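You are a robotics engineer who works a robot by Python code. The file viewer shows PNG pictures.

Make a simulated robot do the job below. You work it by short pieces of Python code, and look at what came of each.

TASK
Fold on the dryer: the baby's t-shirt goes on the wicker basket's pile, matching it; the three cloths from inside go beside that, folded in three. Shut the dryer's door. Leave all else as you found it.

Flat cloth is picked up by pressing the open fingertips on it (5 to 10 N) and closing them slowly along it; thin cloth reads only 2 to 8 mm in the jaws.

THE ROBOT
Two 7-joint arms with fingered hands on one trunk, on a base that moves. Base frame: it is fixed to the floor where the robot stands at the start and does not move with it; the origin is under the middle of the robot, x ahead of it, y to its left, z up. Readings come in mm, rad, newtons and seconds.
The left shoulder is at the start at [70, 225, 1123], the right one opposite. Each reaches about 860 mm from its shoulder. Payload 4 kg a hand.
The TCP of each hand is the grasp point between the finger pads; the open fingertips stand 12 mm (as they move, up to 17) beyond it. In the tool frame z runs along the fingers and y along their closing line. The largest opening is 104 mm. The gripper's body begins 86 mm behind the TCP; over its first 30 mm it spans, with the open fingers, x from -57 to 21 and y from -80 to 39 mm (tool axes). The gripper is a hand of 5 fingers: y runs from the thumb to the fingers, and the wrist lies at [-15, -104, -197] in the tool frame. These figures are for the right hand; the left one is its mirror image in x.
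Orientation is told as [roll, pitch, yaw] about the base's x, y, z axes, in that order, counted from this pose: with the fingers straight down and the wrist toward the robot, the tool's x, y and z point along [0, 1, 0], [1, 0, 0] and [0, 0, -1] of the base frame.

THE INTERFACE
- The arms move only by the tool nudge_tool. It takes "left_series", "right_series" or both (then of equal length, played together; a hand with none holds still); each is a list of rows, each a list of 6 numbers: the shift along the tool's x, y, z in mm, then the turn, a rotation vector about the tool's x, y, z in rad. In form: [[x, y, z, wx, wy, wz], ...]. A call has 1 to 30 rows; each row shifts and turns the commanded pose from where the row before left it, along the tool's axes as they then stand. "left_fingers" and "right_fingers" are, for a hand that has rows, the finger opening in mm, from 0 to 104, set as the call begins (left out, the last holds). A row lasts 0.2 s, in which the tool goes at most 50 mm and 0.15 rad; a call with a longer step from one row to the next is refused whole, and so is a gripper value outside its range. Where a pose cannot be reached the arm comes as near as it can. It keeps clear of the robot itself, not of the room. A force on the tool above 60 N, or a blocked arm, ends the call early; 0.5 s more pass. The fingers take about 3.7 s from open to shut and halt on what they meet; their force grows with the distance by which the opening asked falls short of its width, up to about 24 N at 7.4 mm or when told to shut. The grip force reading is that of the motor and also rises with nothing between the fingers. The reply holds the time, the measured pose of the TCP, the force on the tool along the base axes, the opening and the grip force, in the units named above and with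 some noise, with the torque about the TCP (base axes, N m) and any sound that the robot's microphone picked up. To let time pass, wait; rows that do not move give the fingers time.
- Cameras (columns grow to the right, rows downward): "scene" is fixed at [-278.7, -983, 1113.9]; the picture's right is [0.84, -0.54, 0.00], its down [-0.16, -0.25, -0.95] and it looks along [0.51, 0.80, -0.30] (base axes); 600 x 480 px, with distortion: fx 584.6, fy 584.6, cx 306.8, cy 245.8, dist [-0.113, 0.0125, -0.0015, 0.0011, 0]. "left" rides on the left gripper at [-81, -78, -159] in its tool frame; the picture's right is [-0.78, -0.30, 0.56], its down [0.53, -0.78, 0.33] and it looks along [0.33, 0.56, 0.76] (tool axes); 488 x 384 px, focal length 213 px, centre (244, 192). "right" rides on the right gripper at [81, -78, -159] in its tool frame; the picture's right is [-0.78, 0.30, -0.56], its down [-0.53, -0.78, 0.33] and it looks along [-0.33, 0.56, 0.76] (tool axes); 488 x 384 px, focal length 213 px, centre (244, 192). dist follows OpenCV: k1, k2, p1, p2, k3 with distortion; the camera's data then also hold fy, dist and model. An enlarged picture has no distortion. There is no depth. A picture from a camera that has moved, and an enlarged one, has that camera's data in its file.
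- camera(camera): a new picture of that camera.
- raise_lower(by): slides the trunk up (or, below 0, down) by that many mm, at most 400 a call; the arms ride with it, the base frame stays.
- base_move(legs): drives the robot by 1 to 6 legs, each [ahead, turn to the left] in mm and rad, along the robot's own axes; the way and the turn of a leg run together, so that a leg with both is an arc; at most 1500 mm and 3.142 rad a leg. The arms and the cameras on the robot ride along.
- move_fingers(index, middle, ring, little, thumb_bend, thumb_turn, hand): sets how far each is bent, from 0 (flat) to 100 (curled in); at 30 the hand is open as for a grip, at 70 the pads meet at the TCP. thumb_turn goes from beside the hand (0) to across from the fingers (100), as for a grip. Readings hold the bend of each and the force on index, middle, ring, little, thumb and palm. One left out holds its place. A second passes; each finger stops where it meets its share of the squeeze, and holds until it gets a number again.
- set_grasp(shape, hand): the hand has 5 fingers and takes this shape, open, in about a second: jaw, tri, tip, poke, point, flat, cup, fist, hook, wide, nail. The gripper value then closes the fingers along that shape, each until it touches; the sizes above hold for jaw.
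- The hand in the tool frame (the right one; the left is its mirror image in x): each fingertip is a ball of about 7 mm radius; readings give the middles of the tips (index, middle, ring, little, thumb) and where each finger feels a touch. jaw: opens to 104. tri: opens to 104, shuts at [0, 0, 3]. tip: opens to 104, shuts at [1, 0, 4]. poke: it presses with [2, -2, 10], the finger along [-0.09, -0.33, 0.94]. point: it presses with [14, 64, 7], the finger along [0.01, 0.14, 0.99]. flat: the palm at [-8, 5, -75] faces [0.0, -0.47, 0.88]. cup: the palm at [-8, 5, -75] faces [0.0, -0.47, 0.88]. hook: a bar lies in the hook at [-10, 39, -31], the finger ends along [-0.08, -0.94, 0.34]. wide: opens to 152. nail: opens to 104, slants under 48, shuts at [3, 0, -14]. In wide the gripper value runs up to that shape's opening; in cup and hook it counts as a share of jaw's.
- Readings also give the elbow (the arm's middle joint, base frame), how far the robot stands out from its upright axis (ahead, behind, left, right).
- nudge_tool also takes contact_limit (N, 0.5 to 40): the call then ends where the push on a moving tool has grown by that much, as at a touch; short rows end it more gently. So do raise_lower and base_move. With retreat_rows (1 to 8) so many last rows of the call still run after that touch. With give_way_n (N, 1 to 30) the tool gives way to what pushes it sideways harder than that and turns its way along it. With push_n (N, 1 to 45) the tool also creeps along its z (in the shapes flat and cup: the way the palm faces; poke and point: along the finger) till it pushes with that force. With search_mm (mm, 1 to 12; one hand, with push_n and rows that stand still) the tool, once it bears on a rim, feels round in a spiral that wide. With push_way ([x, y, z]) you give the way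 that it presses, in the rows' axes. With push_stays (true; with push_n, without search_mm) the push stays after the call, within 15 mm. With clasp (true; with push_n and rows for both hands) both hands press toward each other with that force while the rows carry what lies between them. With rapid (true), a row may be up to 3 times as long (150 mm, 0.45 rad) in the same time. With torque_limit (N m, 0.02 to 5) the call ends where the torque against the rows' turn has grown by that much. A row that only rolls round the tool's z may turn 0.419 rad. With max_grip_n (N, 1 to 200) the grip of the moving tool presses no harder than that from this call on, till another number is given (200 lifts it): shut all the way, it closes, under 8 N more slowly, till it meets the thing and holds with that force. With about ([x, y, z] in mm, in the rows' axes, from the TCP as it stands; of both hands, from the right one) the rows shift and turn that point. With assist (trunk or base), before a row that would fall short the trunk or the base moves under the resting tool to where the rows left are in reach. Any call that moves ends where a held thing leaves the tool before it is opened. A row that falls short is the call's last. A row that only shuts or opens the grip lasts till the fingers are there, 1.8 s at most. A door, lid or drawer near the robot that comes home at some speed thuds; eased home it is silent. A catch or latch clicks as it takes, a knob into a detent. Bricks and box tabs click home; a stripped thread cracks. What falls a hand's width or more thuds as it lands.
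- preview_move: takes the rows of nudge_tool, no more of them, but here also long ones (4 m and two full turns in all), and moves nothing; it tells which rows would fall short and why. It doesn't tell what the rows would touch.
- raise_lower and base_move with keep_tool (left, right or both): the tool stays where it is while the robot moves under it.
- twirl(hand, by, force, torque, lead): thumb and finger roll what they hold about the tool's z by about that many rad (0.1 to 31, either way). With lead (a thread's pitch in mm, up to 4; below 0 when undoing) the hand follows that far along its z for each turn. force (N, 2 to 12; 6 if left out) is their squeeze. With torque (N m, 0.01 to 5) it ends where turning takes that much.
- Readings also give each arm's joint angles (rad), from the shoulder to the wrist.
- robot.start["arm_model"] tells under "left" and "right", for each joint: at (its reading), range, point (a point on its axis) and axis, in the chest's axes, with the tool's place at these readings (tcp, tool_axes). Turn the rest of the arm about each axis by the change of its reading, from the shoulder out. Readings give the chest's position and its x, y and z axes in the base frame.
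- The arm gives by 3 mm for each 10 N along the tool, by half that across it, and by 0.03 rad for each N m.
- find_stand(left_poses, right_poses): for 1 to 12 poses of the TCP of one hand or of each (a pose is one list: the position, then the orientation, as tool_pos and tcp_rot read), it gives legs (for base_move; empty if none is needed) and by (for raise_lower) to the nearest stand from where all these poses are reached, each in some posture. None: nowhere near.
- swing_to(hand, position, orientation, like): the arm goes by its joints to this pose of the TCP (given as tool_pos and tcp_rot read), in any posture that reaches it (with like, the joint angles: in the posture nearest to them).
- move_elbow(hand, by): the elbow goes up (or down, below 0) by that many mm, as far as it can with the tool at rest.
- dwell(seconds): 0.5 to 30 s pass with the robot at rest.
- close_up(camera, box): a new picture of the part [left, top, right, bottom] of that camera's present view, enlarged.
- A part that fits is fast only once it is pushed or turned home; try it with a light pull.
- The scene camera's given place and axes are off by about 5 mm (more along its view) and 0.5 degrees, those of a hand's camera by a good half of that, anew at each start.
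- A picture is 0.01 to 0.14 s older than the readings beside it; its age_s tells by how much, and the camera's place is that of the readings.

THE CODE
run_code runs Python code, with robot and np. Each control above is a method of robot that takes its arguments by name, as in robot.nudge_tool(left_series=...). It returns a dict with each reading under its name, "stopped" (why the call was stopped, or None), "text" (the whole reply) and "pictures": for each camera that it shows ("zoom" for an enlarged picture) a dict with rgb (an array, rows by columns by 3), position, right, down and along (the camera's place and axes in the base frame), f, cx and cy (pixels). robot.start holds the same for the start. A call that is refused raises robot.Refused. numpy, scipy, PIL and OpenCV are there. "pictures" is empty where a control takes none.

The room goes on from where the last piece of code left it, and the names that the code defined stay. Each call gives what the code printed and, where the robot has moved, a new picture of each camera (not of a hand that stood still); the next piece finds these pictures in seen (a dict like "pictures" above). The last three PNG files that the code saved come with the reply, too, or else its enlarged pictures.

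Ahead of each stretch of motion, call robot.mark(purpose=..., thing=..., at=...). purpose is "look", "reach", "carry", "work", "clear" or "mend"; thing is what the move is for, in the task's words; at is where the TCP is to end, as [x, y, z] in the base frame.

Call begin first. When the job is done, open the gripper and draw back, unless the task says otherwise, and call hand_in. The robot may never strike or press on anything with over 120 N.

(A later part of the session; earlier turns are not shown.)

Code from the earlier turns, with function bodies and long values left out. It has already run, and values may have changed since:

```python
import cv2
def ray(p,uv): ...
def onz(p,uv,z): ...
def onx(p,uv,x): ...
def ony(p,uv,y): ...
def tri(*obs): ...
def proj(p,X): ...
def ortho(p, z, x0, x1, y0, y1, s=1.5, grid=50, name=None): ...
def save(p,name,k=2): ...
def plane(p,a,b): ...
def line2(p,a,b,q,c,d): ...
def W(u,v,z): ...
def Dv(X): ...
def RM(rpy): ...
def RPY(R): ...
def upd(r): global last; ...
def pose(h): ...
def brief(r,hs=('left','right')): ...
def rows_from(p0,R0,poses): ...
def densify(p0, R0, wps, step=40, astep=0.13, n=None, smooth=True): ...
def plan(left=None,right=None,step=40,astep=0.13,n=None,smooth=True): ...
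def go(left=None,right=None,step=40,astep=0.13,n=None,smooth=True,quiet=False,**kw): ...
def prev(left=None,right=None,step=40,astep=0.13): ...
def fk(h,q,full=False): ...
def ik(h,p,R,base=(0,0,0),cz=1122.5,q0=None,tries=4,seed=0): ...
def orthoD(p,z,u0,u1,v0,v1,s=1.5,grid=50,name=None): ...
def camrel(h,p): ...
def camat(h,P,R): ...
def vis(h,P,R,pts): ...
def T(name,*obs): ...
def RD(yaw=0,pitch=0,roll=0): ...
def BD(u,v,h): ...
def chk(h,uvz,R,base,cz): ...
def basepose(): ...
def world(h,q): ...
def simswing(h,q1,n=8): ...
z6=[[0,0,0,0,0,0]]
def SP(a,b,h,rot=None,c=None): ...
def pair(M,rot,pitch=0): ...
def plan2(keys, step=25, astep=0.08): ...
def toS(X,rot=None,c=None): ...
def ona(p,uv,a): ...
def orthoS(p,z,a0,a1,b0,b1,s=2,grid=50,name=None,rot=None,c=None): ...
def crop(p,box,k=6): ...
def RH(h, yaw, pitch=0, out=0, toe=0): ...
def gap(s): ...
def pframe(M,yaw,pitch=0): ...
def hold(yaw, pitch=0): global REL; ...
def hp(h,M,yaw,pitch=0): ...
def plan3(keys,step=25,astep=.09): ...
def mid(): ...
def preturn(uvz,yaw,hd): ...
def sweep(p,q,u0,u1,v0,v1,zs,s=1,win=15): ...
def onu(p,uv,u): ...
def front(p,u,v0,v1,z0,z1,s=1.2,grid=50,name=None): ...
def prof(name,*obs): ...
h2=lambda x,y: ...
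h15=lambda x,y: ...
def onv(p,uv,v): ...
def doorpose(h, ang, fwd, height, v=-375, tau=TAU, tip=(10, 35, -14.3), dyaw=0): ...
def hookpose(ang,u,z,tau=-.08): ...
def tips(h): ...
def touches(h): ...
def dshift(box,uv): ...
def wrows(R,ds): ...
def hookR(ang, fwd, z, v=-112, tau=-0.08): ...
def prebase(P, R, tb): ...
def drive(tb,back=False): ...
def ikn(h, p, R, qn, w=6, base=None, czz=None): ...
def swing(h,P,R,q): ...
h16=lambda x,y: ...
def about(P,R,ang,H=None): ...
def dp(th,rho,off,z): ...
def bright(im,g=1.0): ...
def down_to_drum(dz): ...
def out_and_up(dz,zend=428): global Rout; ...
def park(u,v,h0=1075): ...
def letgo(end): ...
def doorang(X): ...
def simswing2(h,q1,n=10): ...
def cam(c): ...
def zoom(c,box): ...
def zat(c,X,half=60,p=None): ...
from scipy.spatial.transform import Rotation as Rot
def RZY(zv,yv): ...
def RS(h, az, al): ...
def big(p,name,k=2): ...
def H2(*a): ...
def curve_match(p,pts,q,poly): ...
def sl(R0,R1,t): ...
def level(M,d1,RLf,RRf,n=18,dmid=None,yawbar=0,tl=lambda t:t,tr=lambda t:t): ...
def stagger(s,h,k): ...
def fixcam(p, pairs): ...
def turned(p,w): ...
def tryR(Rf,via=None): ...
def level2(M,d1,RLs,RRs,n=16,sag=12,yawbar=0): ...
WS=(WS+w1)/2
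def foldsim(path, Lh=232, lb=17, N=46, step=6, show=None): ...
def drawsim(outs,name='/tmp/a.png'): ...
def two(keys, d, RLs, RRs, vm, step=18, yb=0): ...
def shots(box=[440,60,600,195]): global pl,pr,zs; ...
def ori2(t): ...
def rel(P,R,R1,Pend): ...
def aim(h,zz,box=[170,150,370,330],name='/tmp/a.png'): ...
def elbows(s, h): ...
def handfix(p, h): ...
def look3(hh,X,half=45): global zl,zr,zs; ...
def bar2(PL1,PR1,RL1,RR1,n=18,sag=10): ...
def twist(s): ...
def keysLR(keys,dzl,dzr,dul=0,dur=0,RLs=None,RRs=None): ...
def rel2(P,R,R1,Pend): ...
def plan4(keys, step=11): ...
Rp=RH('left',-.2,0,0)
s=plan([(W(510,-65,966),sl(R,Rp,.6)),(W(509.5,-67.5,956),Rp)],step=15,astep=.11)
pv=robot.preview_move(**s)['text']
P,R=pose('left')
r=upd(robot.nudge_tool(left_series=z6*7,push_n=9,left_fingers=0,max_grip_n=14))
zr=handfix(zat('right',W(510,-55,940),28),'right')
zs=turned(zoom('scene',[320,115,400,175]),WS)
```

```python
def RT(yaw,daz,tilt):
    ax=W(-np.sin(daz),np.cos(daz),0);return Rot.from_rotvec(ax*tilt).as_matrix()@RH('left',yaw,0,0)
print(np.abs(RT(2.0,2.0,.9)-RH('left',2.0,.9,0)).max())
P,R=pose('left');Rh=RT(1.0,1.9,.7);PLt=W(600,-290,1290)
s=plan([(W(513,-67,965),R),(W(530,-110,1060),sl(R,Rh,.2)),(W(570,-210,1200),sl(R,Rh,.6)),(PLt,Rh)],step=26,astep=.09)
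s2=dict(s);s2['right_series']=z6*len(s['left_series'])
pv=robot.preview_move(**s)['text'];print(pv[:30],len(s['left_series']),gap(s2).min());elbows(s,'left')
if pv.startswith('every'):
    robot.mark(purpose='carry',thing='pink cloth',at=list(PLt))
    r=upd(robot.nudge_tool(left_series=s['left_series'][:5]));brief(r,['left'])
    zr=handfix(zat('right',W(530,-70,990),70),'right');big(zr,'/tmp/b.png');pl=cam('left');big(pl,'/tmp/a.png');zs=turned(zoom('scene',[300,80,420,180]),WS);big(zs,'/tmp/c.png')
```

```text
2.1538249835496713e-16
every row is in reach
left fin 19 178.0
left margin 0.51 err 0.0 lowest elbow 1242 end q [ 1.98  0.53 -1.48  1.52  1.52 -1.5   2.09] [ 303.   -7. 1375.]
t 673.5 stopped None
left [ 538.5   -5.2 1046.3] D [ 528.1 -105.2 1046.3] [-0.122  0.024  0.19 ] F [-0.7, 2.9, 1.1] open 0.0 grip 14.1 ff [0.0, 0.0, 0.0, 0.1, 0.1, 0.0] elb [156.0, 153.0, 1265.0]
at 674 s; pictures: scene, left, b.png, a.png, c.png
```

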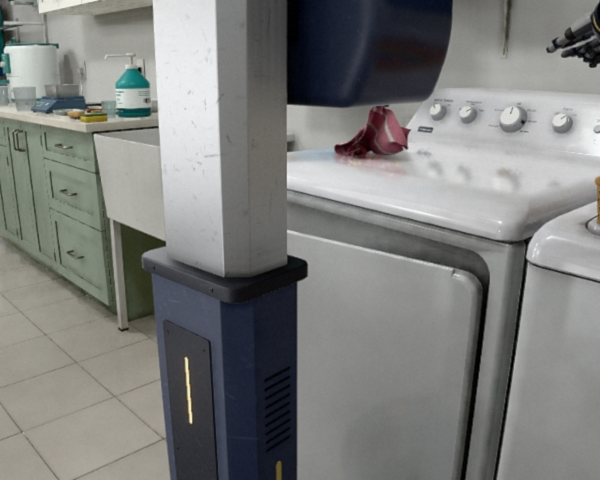

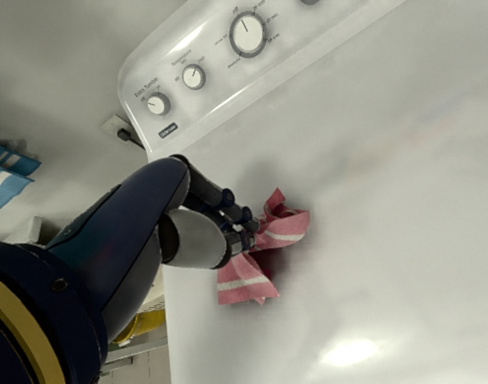

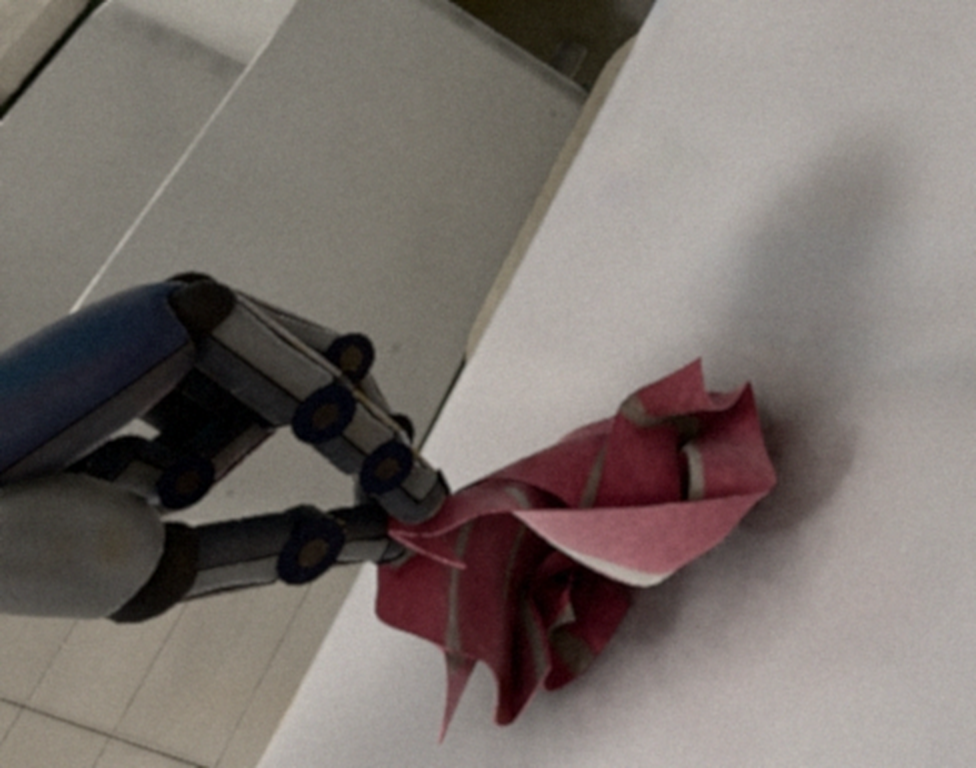

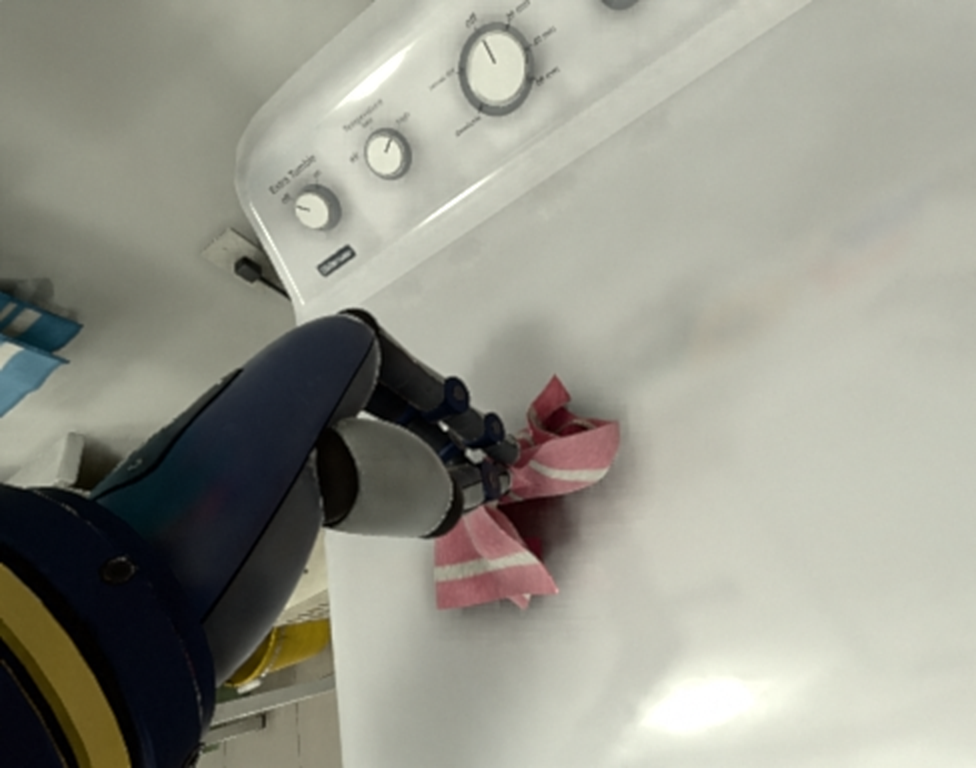

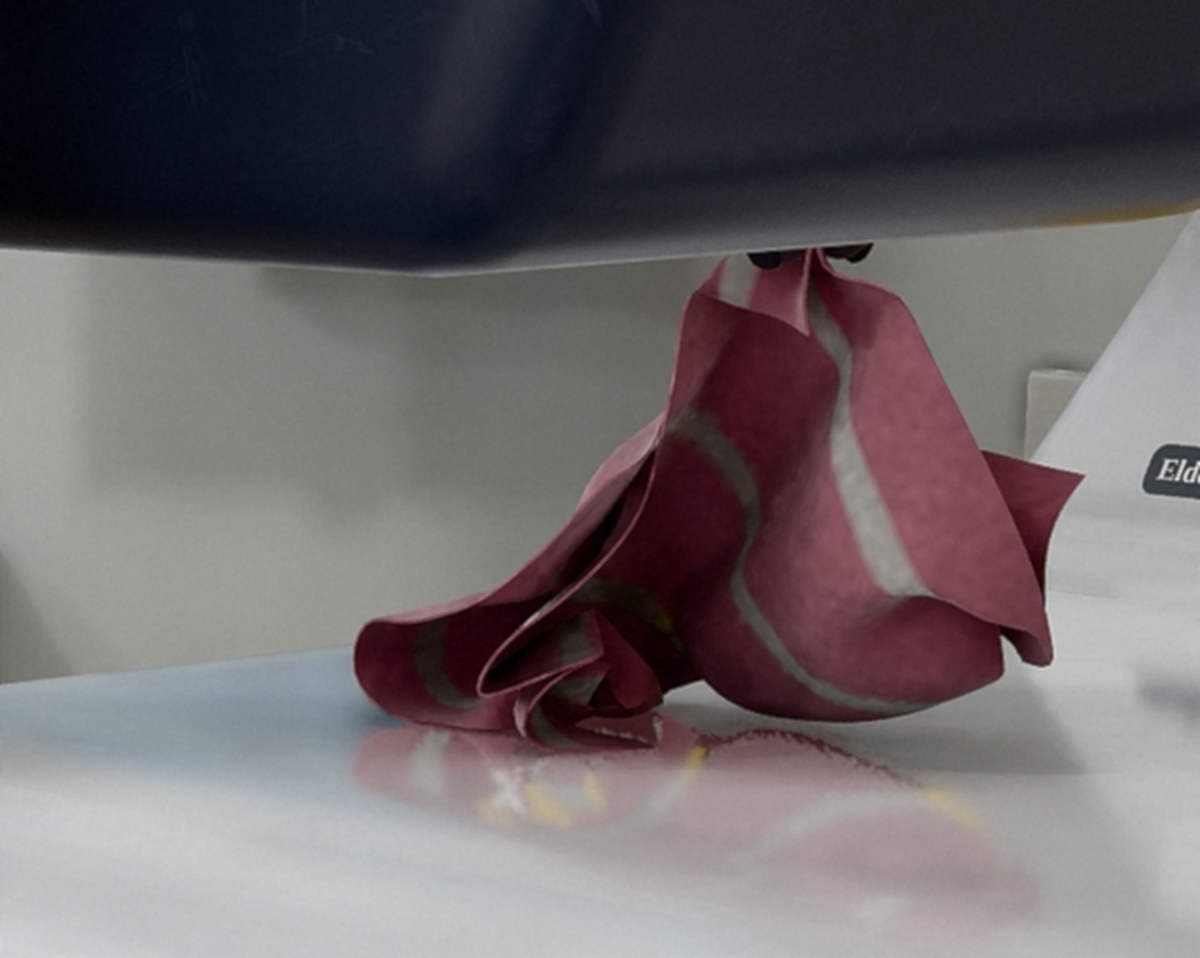

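```python
r=upd(robot.nudge_tool(left_series=s['left_series'][5:]));brief(r,['left'])
r=upd(robot.dwell(seconds=2))
shots([420,0,600,180])
```

```text
t 677.3 stopped None
left [ 645.5 -171.4 1286.4] D [ 602.4 -288.4 1286.4] [-0.583  0.415  1.068] F [-1.3, -0.2, 0.1] open 0.0 grip 13.8 ff [0.0, 0.0, 0.0, 0.1, 0.0, 0.0] elb [300.0, 50.0, 1373.0]
at 680 s; pictures: scene, left, c.png, a.png, b.png
```

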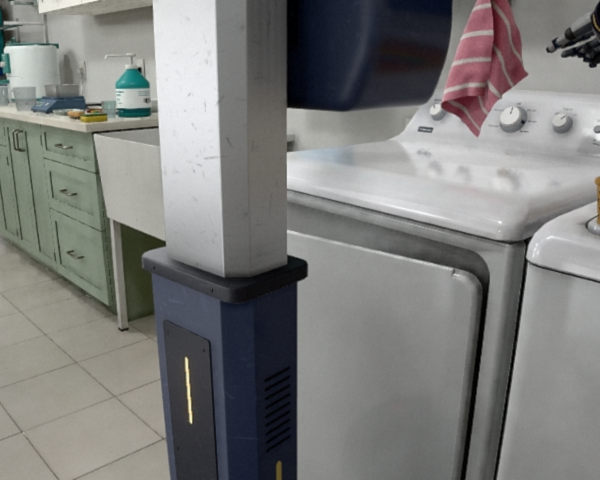

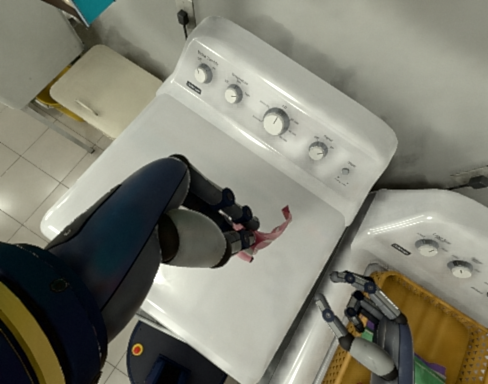

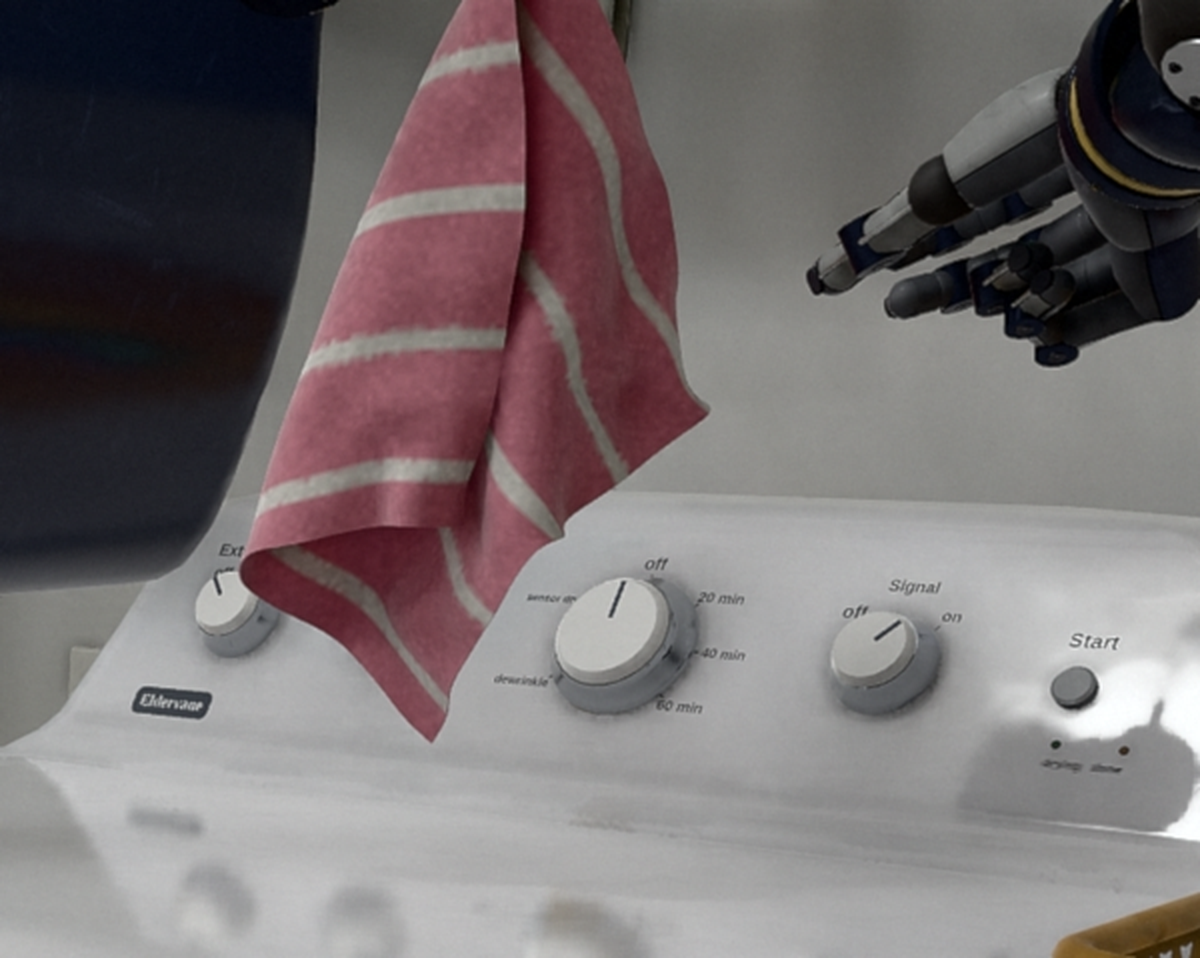

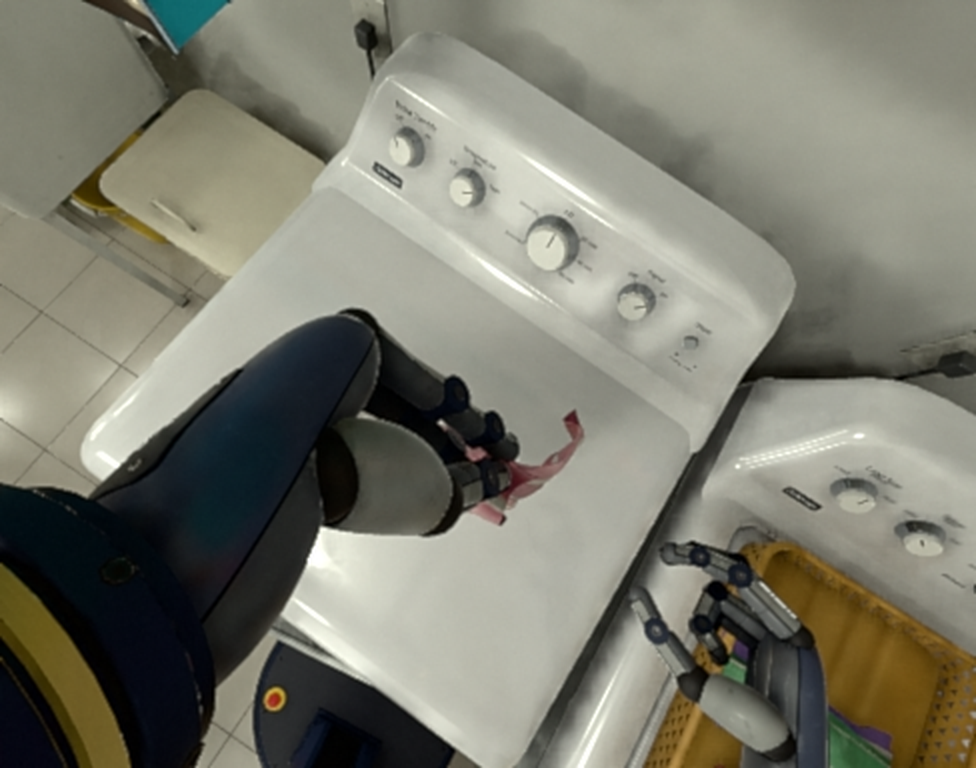

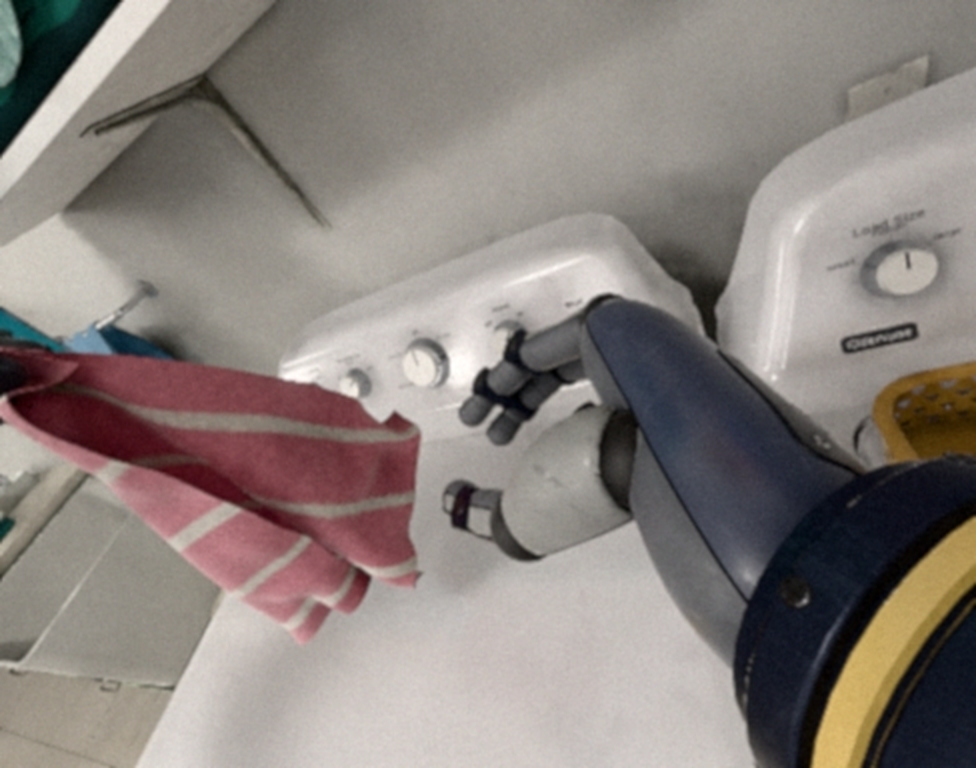

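```python
zs=turned(zoom('scene',[480,30,550,110]),WS);big(zs,'/tmp/c.png')
zr=handfix(zoom('right',[150,170,240,260]),'right');big(zr,'/tmp/b.png')
zl=handfix(zoom('left',[225,190,310,275]),'left');big(zl,'/tmp/a.png')
```

```text
at 681 s; pictures: c.png, b.png, a.png
```

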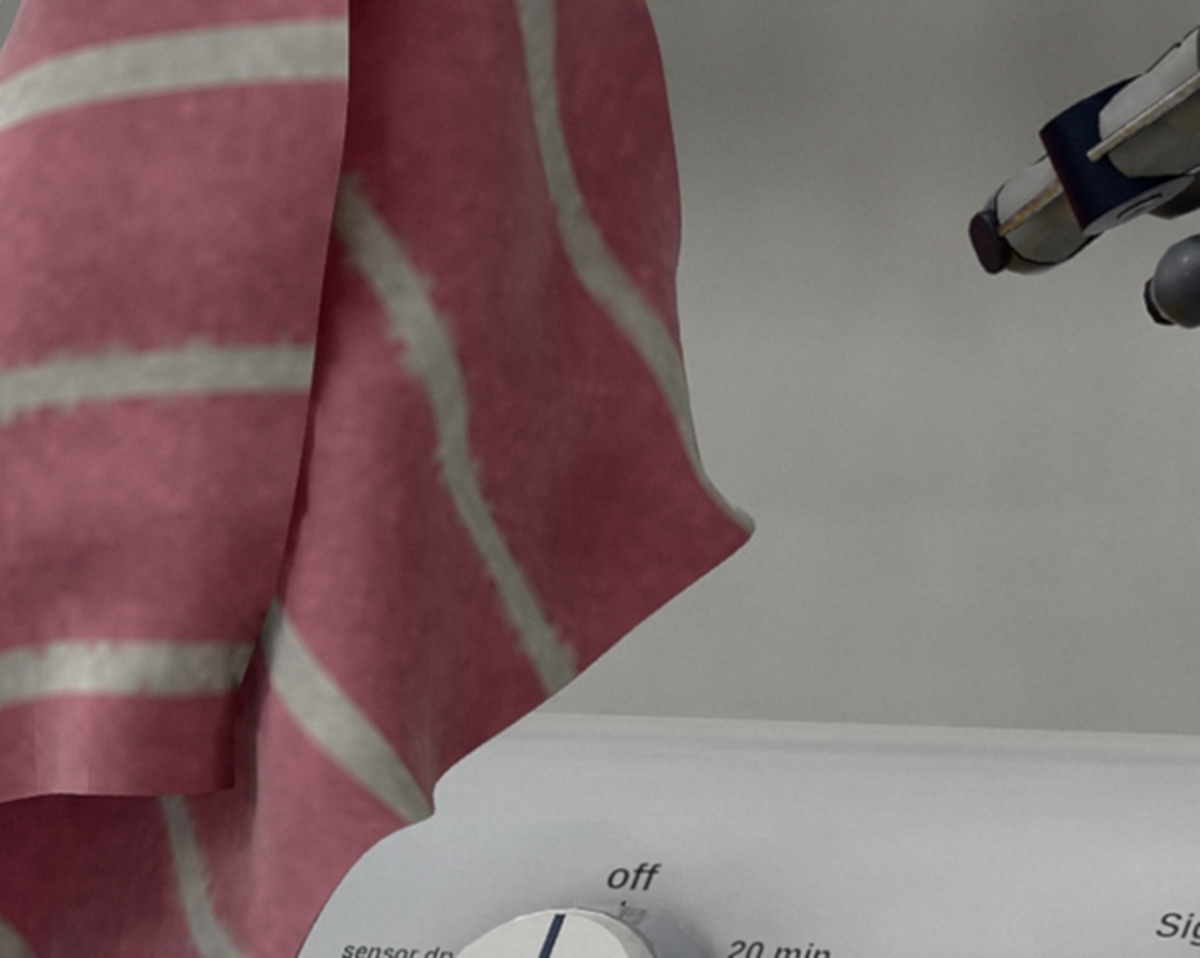

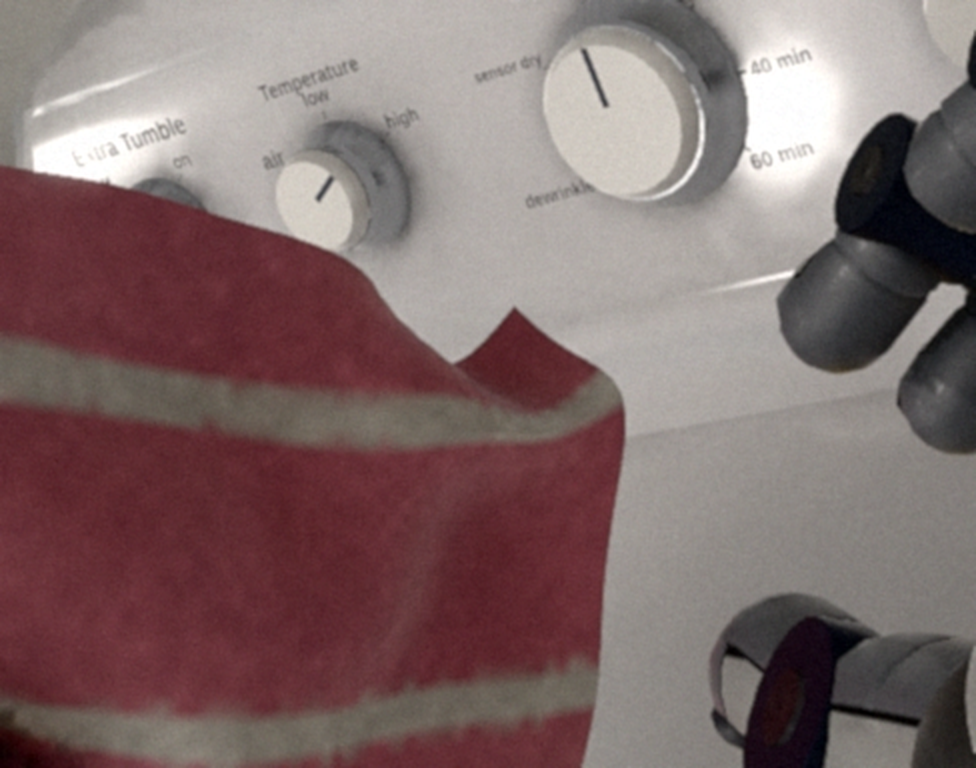

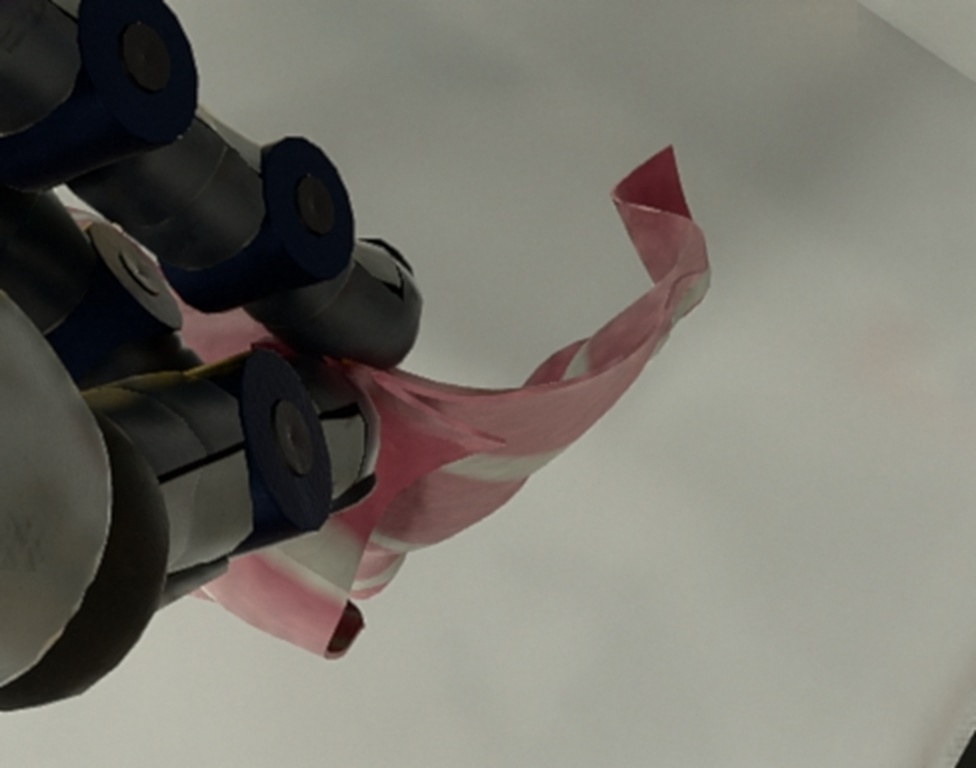

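```python
T('E tip',(zl,H2(671,146)),(zr,H2(515,306)))
T('E s1 end',(zl,H2(708,270)),(zr,H2(612,388)),(zs,H2(750,524)))
T('E s2 end',(zr,H2(598,682)),(zs,H2(564,680)))
print('edge');curve_match(zr,[(350,265),(250,222),(100,187),(0,167)],zl,[(613,193),(680,215),(700,235),(690,270),(655,330),(590,375),(500,392),(400,372)])
for yl,tl in [(-.9,.7),(-.9,.45),(-1.2,.5),(-1.2,.2)]:
    s=plan([(W(590,-250,1285),RT(yl,yl+.9,tl))],astep=.1);s2=dict(s);s2['right_series']=z6*len(s['left_series'])
    print(yl,tl,len(s['left_series']),gap(s2).min(),robot.preview_move(**s)['text'][:120].split('\n')[0]);elbows(s,'left')
```

```text
E tip D [ 694.2 -337.5 1118.9] [0.3, 0.3]
E s1 end D [ 678.5 -358.9 1113.1] [2.0, 2.1, 2.6]
E s2 end D [ 635.1 -352.3 1089.3] [0.2, 0.2]
edge
(350, 265) [ 672.6 -342.7 1157.6] [0.1, 0.1]
(250, 222) [ 668.5 -339.4 1174.4] [0.4, 0.4]
(100, 187) [ 663.5 -330.2 1192.8] [0.0, 0.0]
(0, 167) [ 659.6 -324.4 1204. ] [0.1, 0.1]
-0.9 0.7 20 180.0 left hand would fall short: row 18, 19, 20 (row 18: joint 6 at its end (1 is at the shoulder); short by 1.0 mm and 0.07 
left margin 0.06 err 20.6 lowest elbow 1358 end q [ 1.98  0.05 -2.19  0.26  2.8  -1.95 -0.47] [ 356. -153. 1376.]
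-0.9 0.45 20 180.0 every row is in reach
left margin 0.23 err 0.1 lowest elbow 1360 end q [ 1.93  0.24 -1.49  0.6   2.12 -1.78 -0.35] [ 347.  -95. 1371.]
-1.2 0.5 23 174.0 left hand would fall short: row 22, 23 (row 22: joint 6 at its end (1 is at the shoulder); short by 1.0 mm and 0.07 rad;
left margin 0.06 err 12.6 lowest elbow 1358 end q [ 2.    0.01 -2.23  0.24  2.8  -1.95 -0.81] [ 354. -165. 1382.]
-1.2 0.2 23 179.0 every row is in reach
left margin 0.35 err 0.0 lowest elbow 1357 end q [ 1.93  0.34 -1.48  0.82  2.14 -1.65 -0.62] [ 335.  -61. 1369.]
at 681 s; pictures: scene
```

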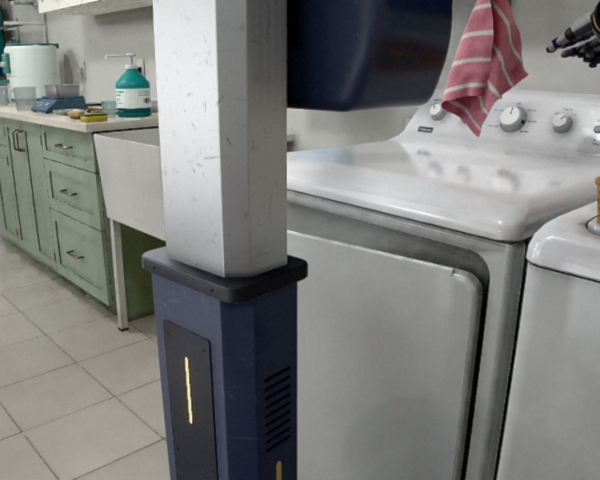

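```python
for yl,tl,u,v in [(-1.4,.3,620,-250),(-1.4,.45,600,-220),(-1.3,.45,590,-200),(-1.4,.15,630,-260),(-1.3,.6,560,-180)]:
    s=plan([(W(u,v,1270),RT(yl,yl+.9,tl))],astep=.1);s2=dict(s);s2['right_series']=z6*len(s['left_series'])
    print(yl,tl,u,v,len(s['left_series']),gap(s2).min(),robot.preview_move(**s)['text'][:120].split('\n')[0]);elbows(s,'left')
for u,v,az in [(500,-260,1.5),(520,-280,1.5),(480,-230,1.6)]:
    s=plan(right=[(W(u,v,1110),RS('right',az,1.15))],astep=.1);print(u,v,az,robot.preview_move(**s)['text'][:120].split('\n')[0]);elbows(s,'right')
```

```text
-1.4 0.3 620 -250 25 173.0 left hand would fall short: row 23, 24, 25 (row 23: the arm is stretched; short by 3.0 mm and 0.087 rad; the last pose i
left margin 0.07 err 14.7 lowest elbow 1354 end q [ 1.91 -0.02 -1.51  0.13  2.1  -1.94 -1.07] [ 360. -177. 1367.]
-1.4 0.45 600 -220 25 180.0 left hand would fall short: row 22, 23, 24 (row 22: the arm is stretched; short by 2.0 mm and 0.087 rad; the last pose i
left margin 0.06 err 21.8 lowest elbow 1353 end q [ 2.    0.05 -2.27  0.28  2.8  -1.95 -1.06] [ 354. -151. 1380.]
-1.3 0.45 590 -200 24 181.0 left hand would fall short: row 23, 24 (row 23: joint 6 at its end (1 is at the shoulder); short by 3.0 mm and 0.087 rad
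left margin 0.06 err 9.7 lowest elbow 1352 end q [ 2.    0.09 -2.28  0.29  2.8  -1.95 -1.  ] [ 351. -136. 1382.]
-1.4 0.15 630 -260 25 171.0 every row is in reach
left margin 0.14 err 1.2 lowest elbow 1352 end q [ 1.91  0.01 -1.5   0.17  2.14 -1.83 -1.11] [ 360. -168. 1367.]
-1.3 0.6 560 -180 24 182.0 left hand would fall short: row 23 (row 23: joint 5, 6 at its end (1 is at the shoulder); short by 4.0 mm and 0.105 rad;
left margin 0.06 err 15.7 lowest elbow 1350 end q [ 2.07  0.19 -2.31  0.52  2.8  -1.95 -0.92] [ 336. -106. 1401.]
500 -260 1.5 every row is in reach
right margin 0.34 err 0.1 lowest elbow 1196 end q [ 1.37  0.52 -1.63  2.09  0.17 -0.89  2.66] [ 396. -748. 1196.]
520 -280 1.5 every row is in reach
right margin 0.36 err 0.1 lowest elbow 1201 end q [ 1.38  0.59 -1.62  2.07  0.19 -0.8   2.64] [ 388. -768. 1201.]
480 -230 1.6 every row is in reach
right margin 0.39 err 0.0 lowest elbow 1194 end q [ 1.37  0.46 -1.62  2.06  0.19 -0.83  2.62] [ 402. -729. 1194.]
at 681 s; pictures: scene
```

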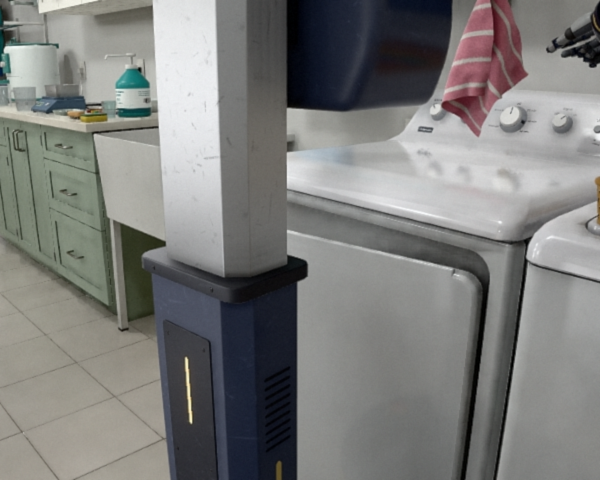

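```python
PLt=W(590,-255,1280)
s=plan([(PLt,RT(-1.0,-.1,.42))],[(W(540,-440,1135),RS('right',1.6,1.15))],astep=.09)
pv=robot.preview_move(**s)['text'];print(pv[:100],len(s['left_series']),gap(s).min());elbows(s,'left');elbows(s,'right')
if pv.startswith('every') and gap(s).min()>10:
    robot.mark(purpose='reach',thing='pink cloth',at=list(W(507,-320,1120)))
    r=upd(robot.nudge_tool(**s));brief(r)
    r=upd(robot.dwell(seconds=3))
    shots([420,0,600,180])
```

```text
every row is in reach
left fingertips at the last pose, as now bent (base frame): [[622.0, -150.0, 1 23 180.0
left margin 0.22 err 0.1 lowest elbow 1358 end q [ 1.92  0.21 -1.49  0.58  2.13 -1.79 -0.45] [ 349. -102. 1369.]
right margin 0.41 err 0.0 lowest elbow 1239 end q [ 1.48  1.1  -1.65  2.1   0.74 -0.29  2.07] [ 287. -896. 1239.]
t 686.4 stopped None
left [ 626.7 -141.4 1280.3] D [ 589.5 -255.4 1280.3] [-0.339  0.257 -0.864] F [1.6, 1.9, 1.1] open 0.0 grip 13.5 ff [0.0, 0.0, 0.1, 0.1, 0.0, 0.0] elb [370.0, -37.0, 1351.0]
right [ 612.2 -332.3 1134.9] D [ 539.7 -440.3 1134.9] [1.152 0.002 0.217] F [4.2, -1.2, 1.9] open 23.8 grip 0.1 ff [0.0, 0.0, 0.1, 0.0, 0.0, 0.0] elb [449.0, -827.0, 1245.0]
at 690 s; pictures: scene, right, left, c.png, a.png, b.png
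```

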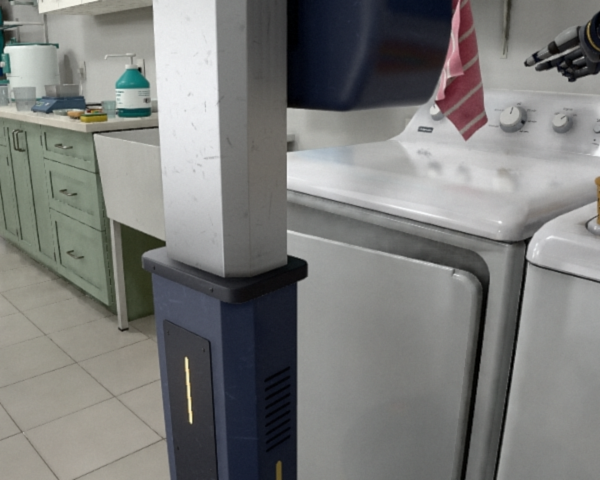

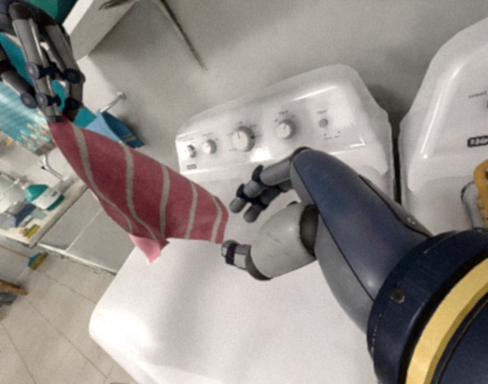

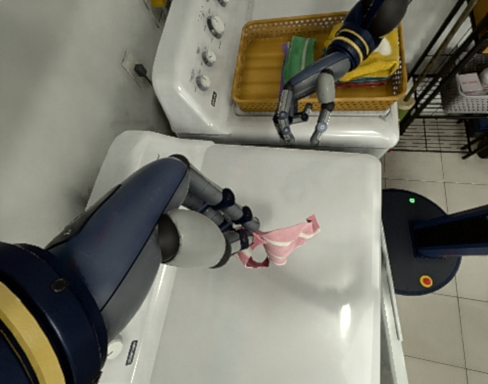

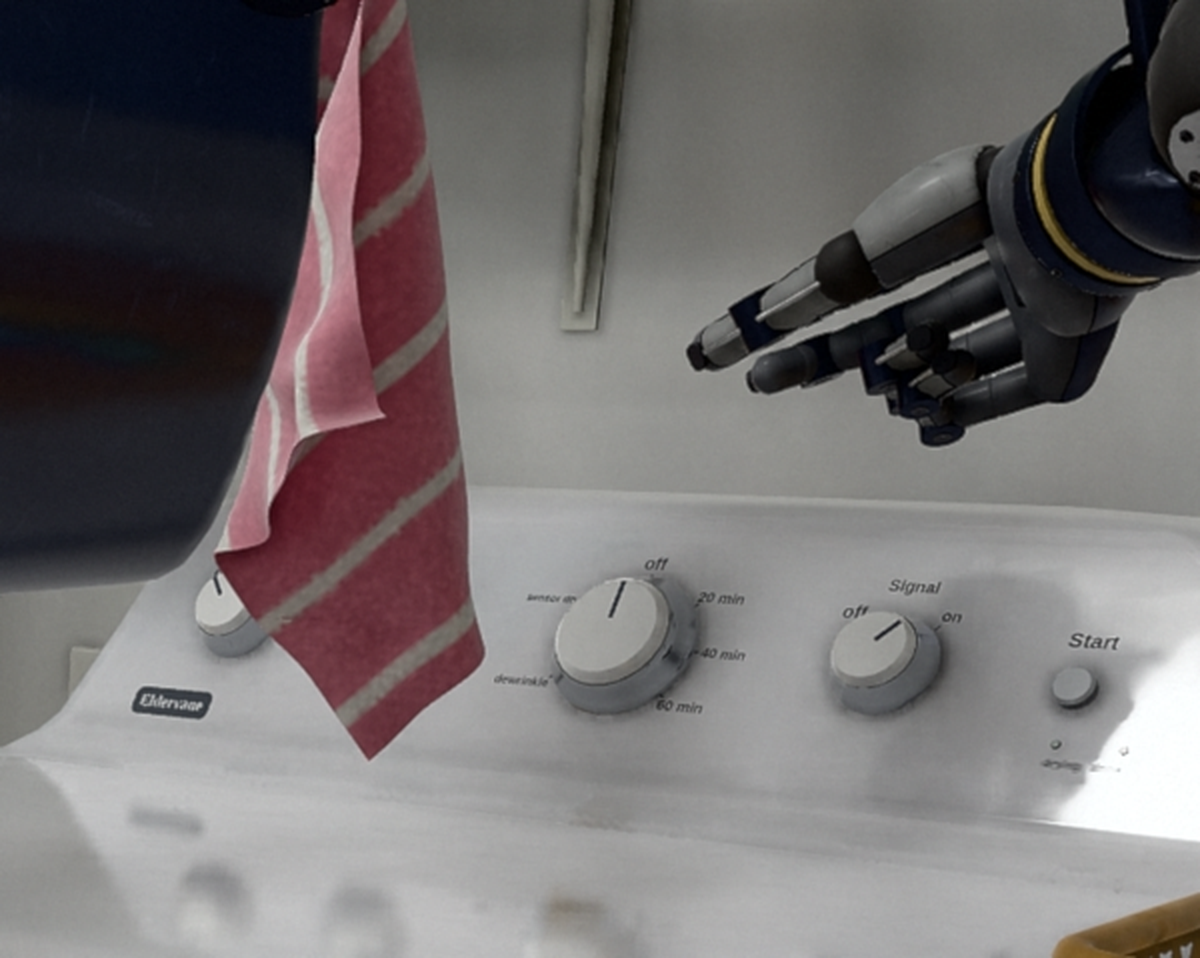

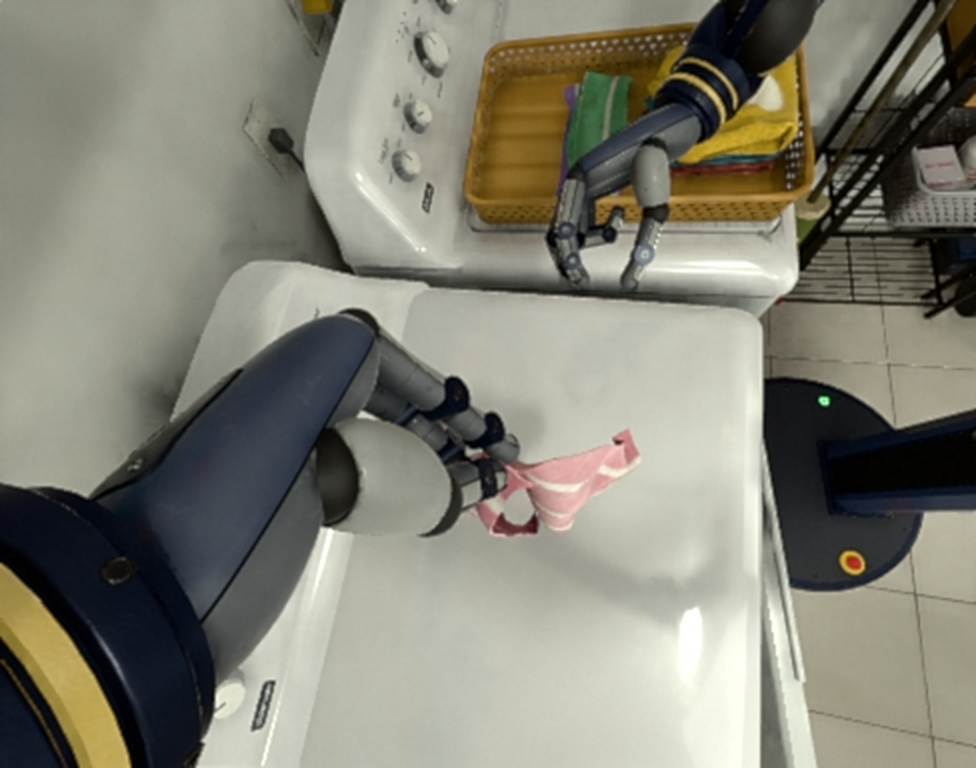

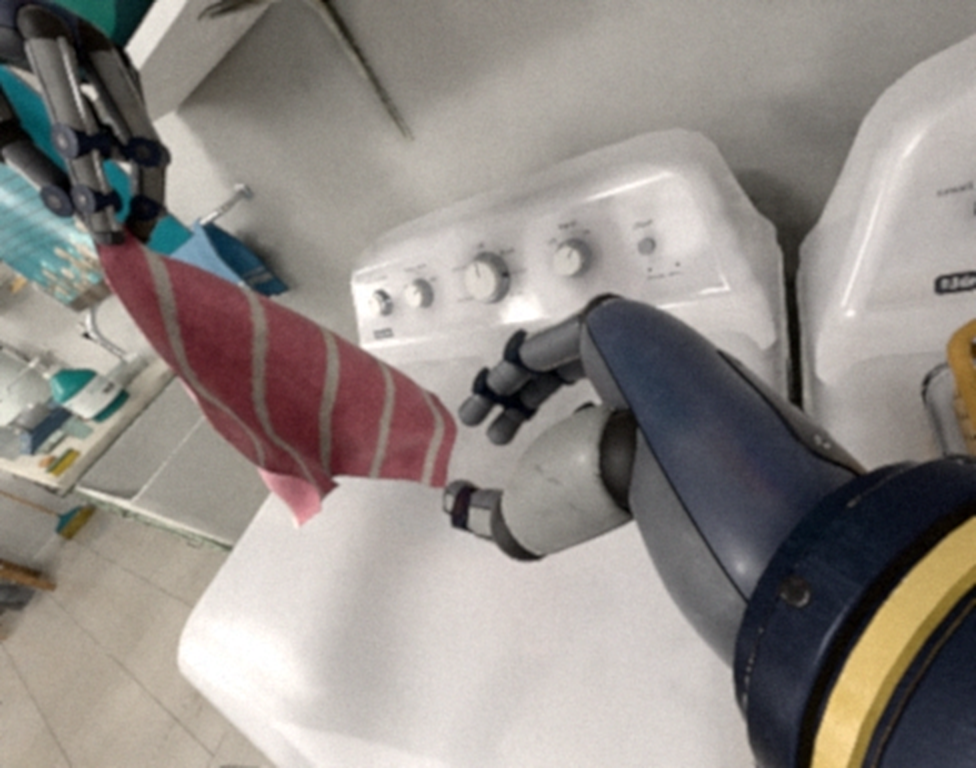

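```python
zs=turned(zoom('scene',[435,45,485,95]),WS);big(zs,'/tmp/c.png')
zr=handfix(zoom('right',[105,205,185,275]),'right');big(zr,'/tmp/b.png')
zl=handfix(zoom('left',[270,200,340,260]),'left');big(zl,'/tmp/a.png')
```

```text
at 690 s; pictures: c.png, b.png, a.png
```

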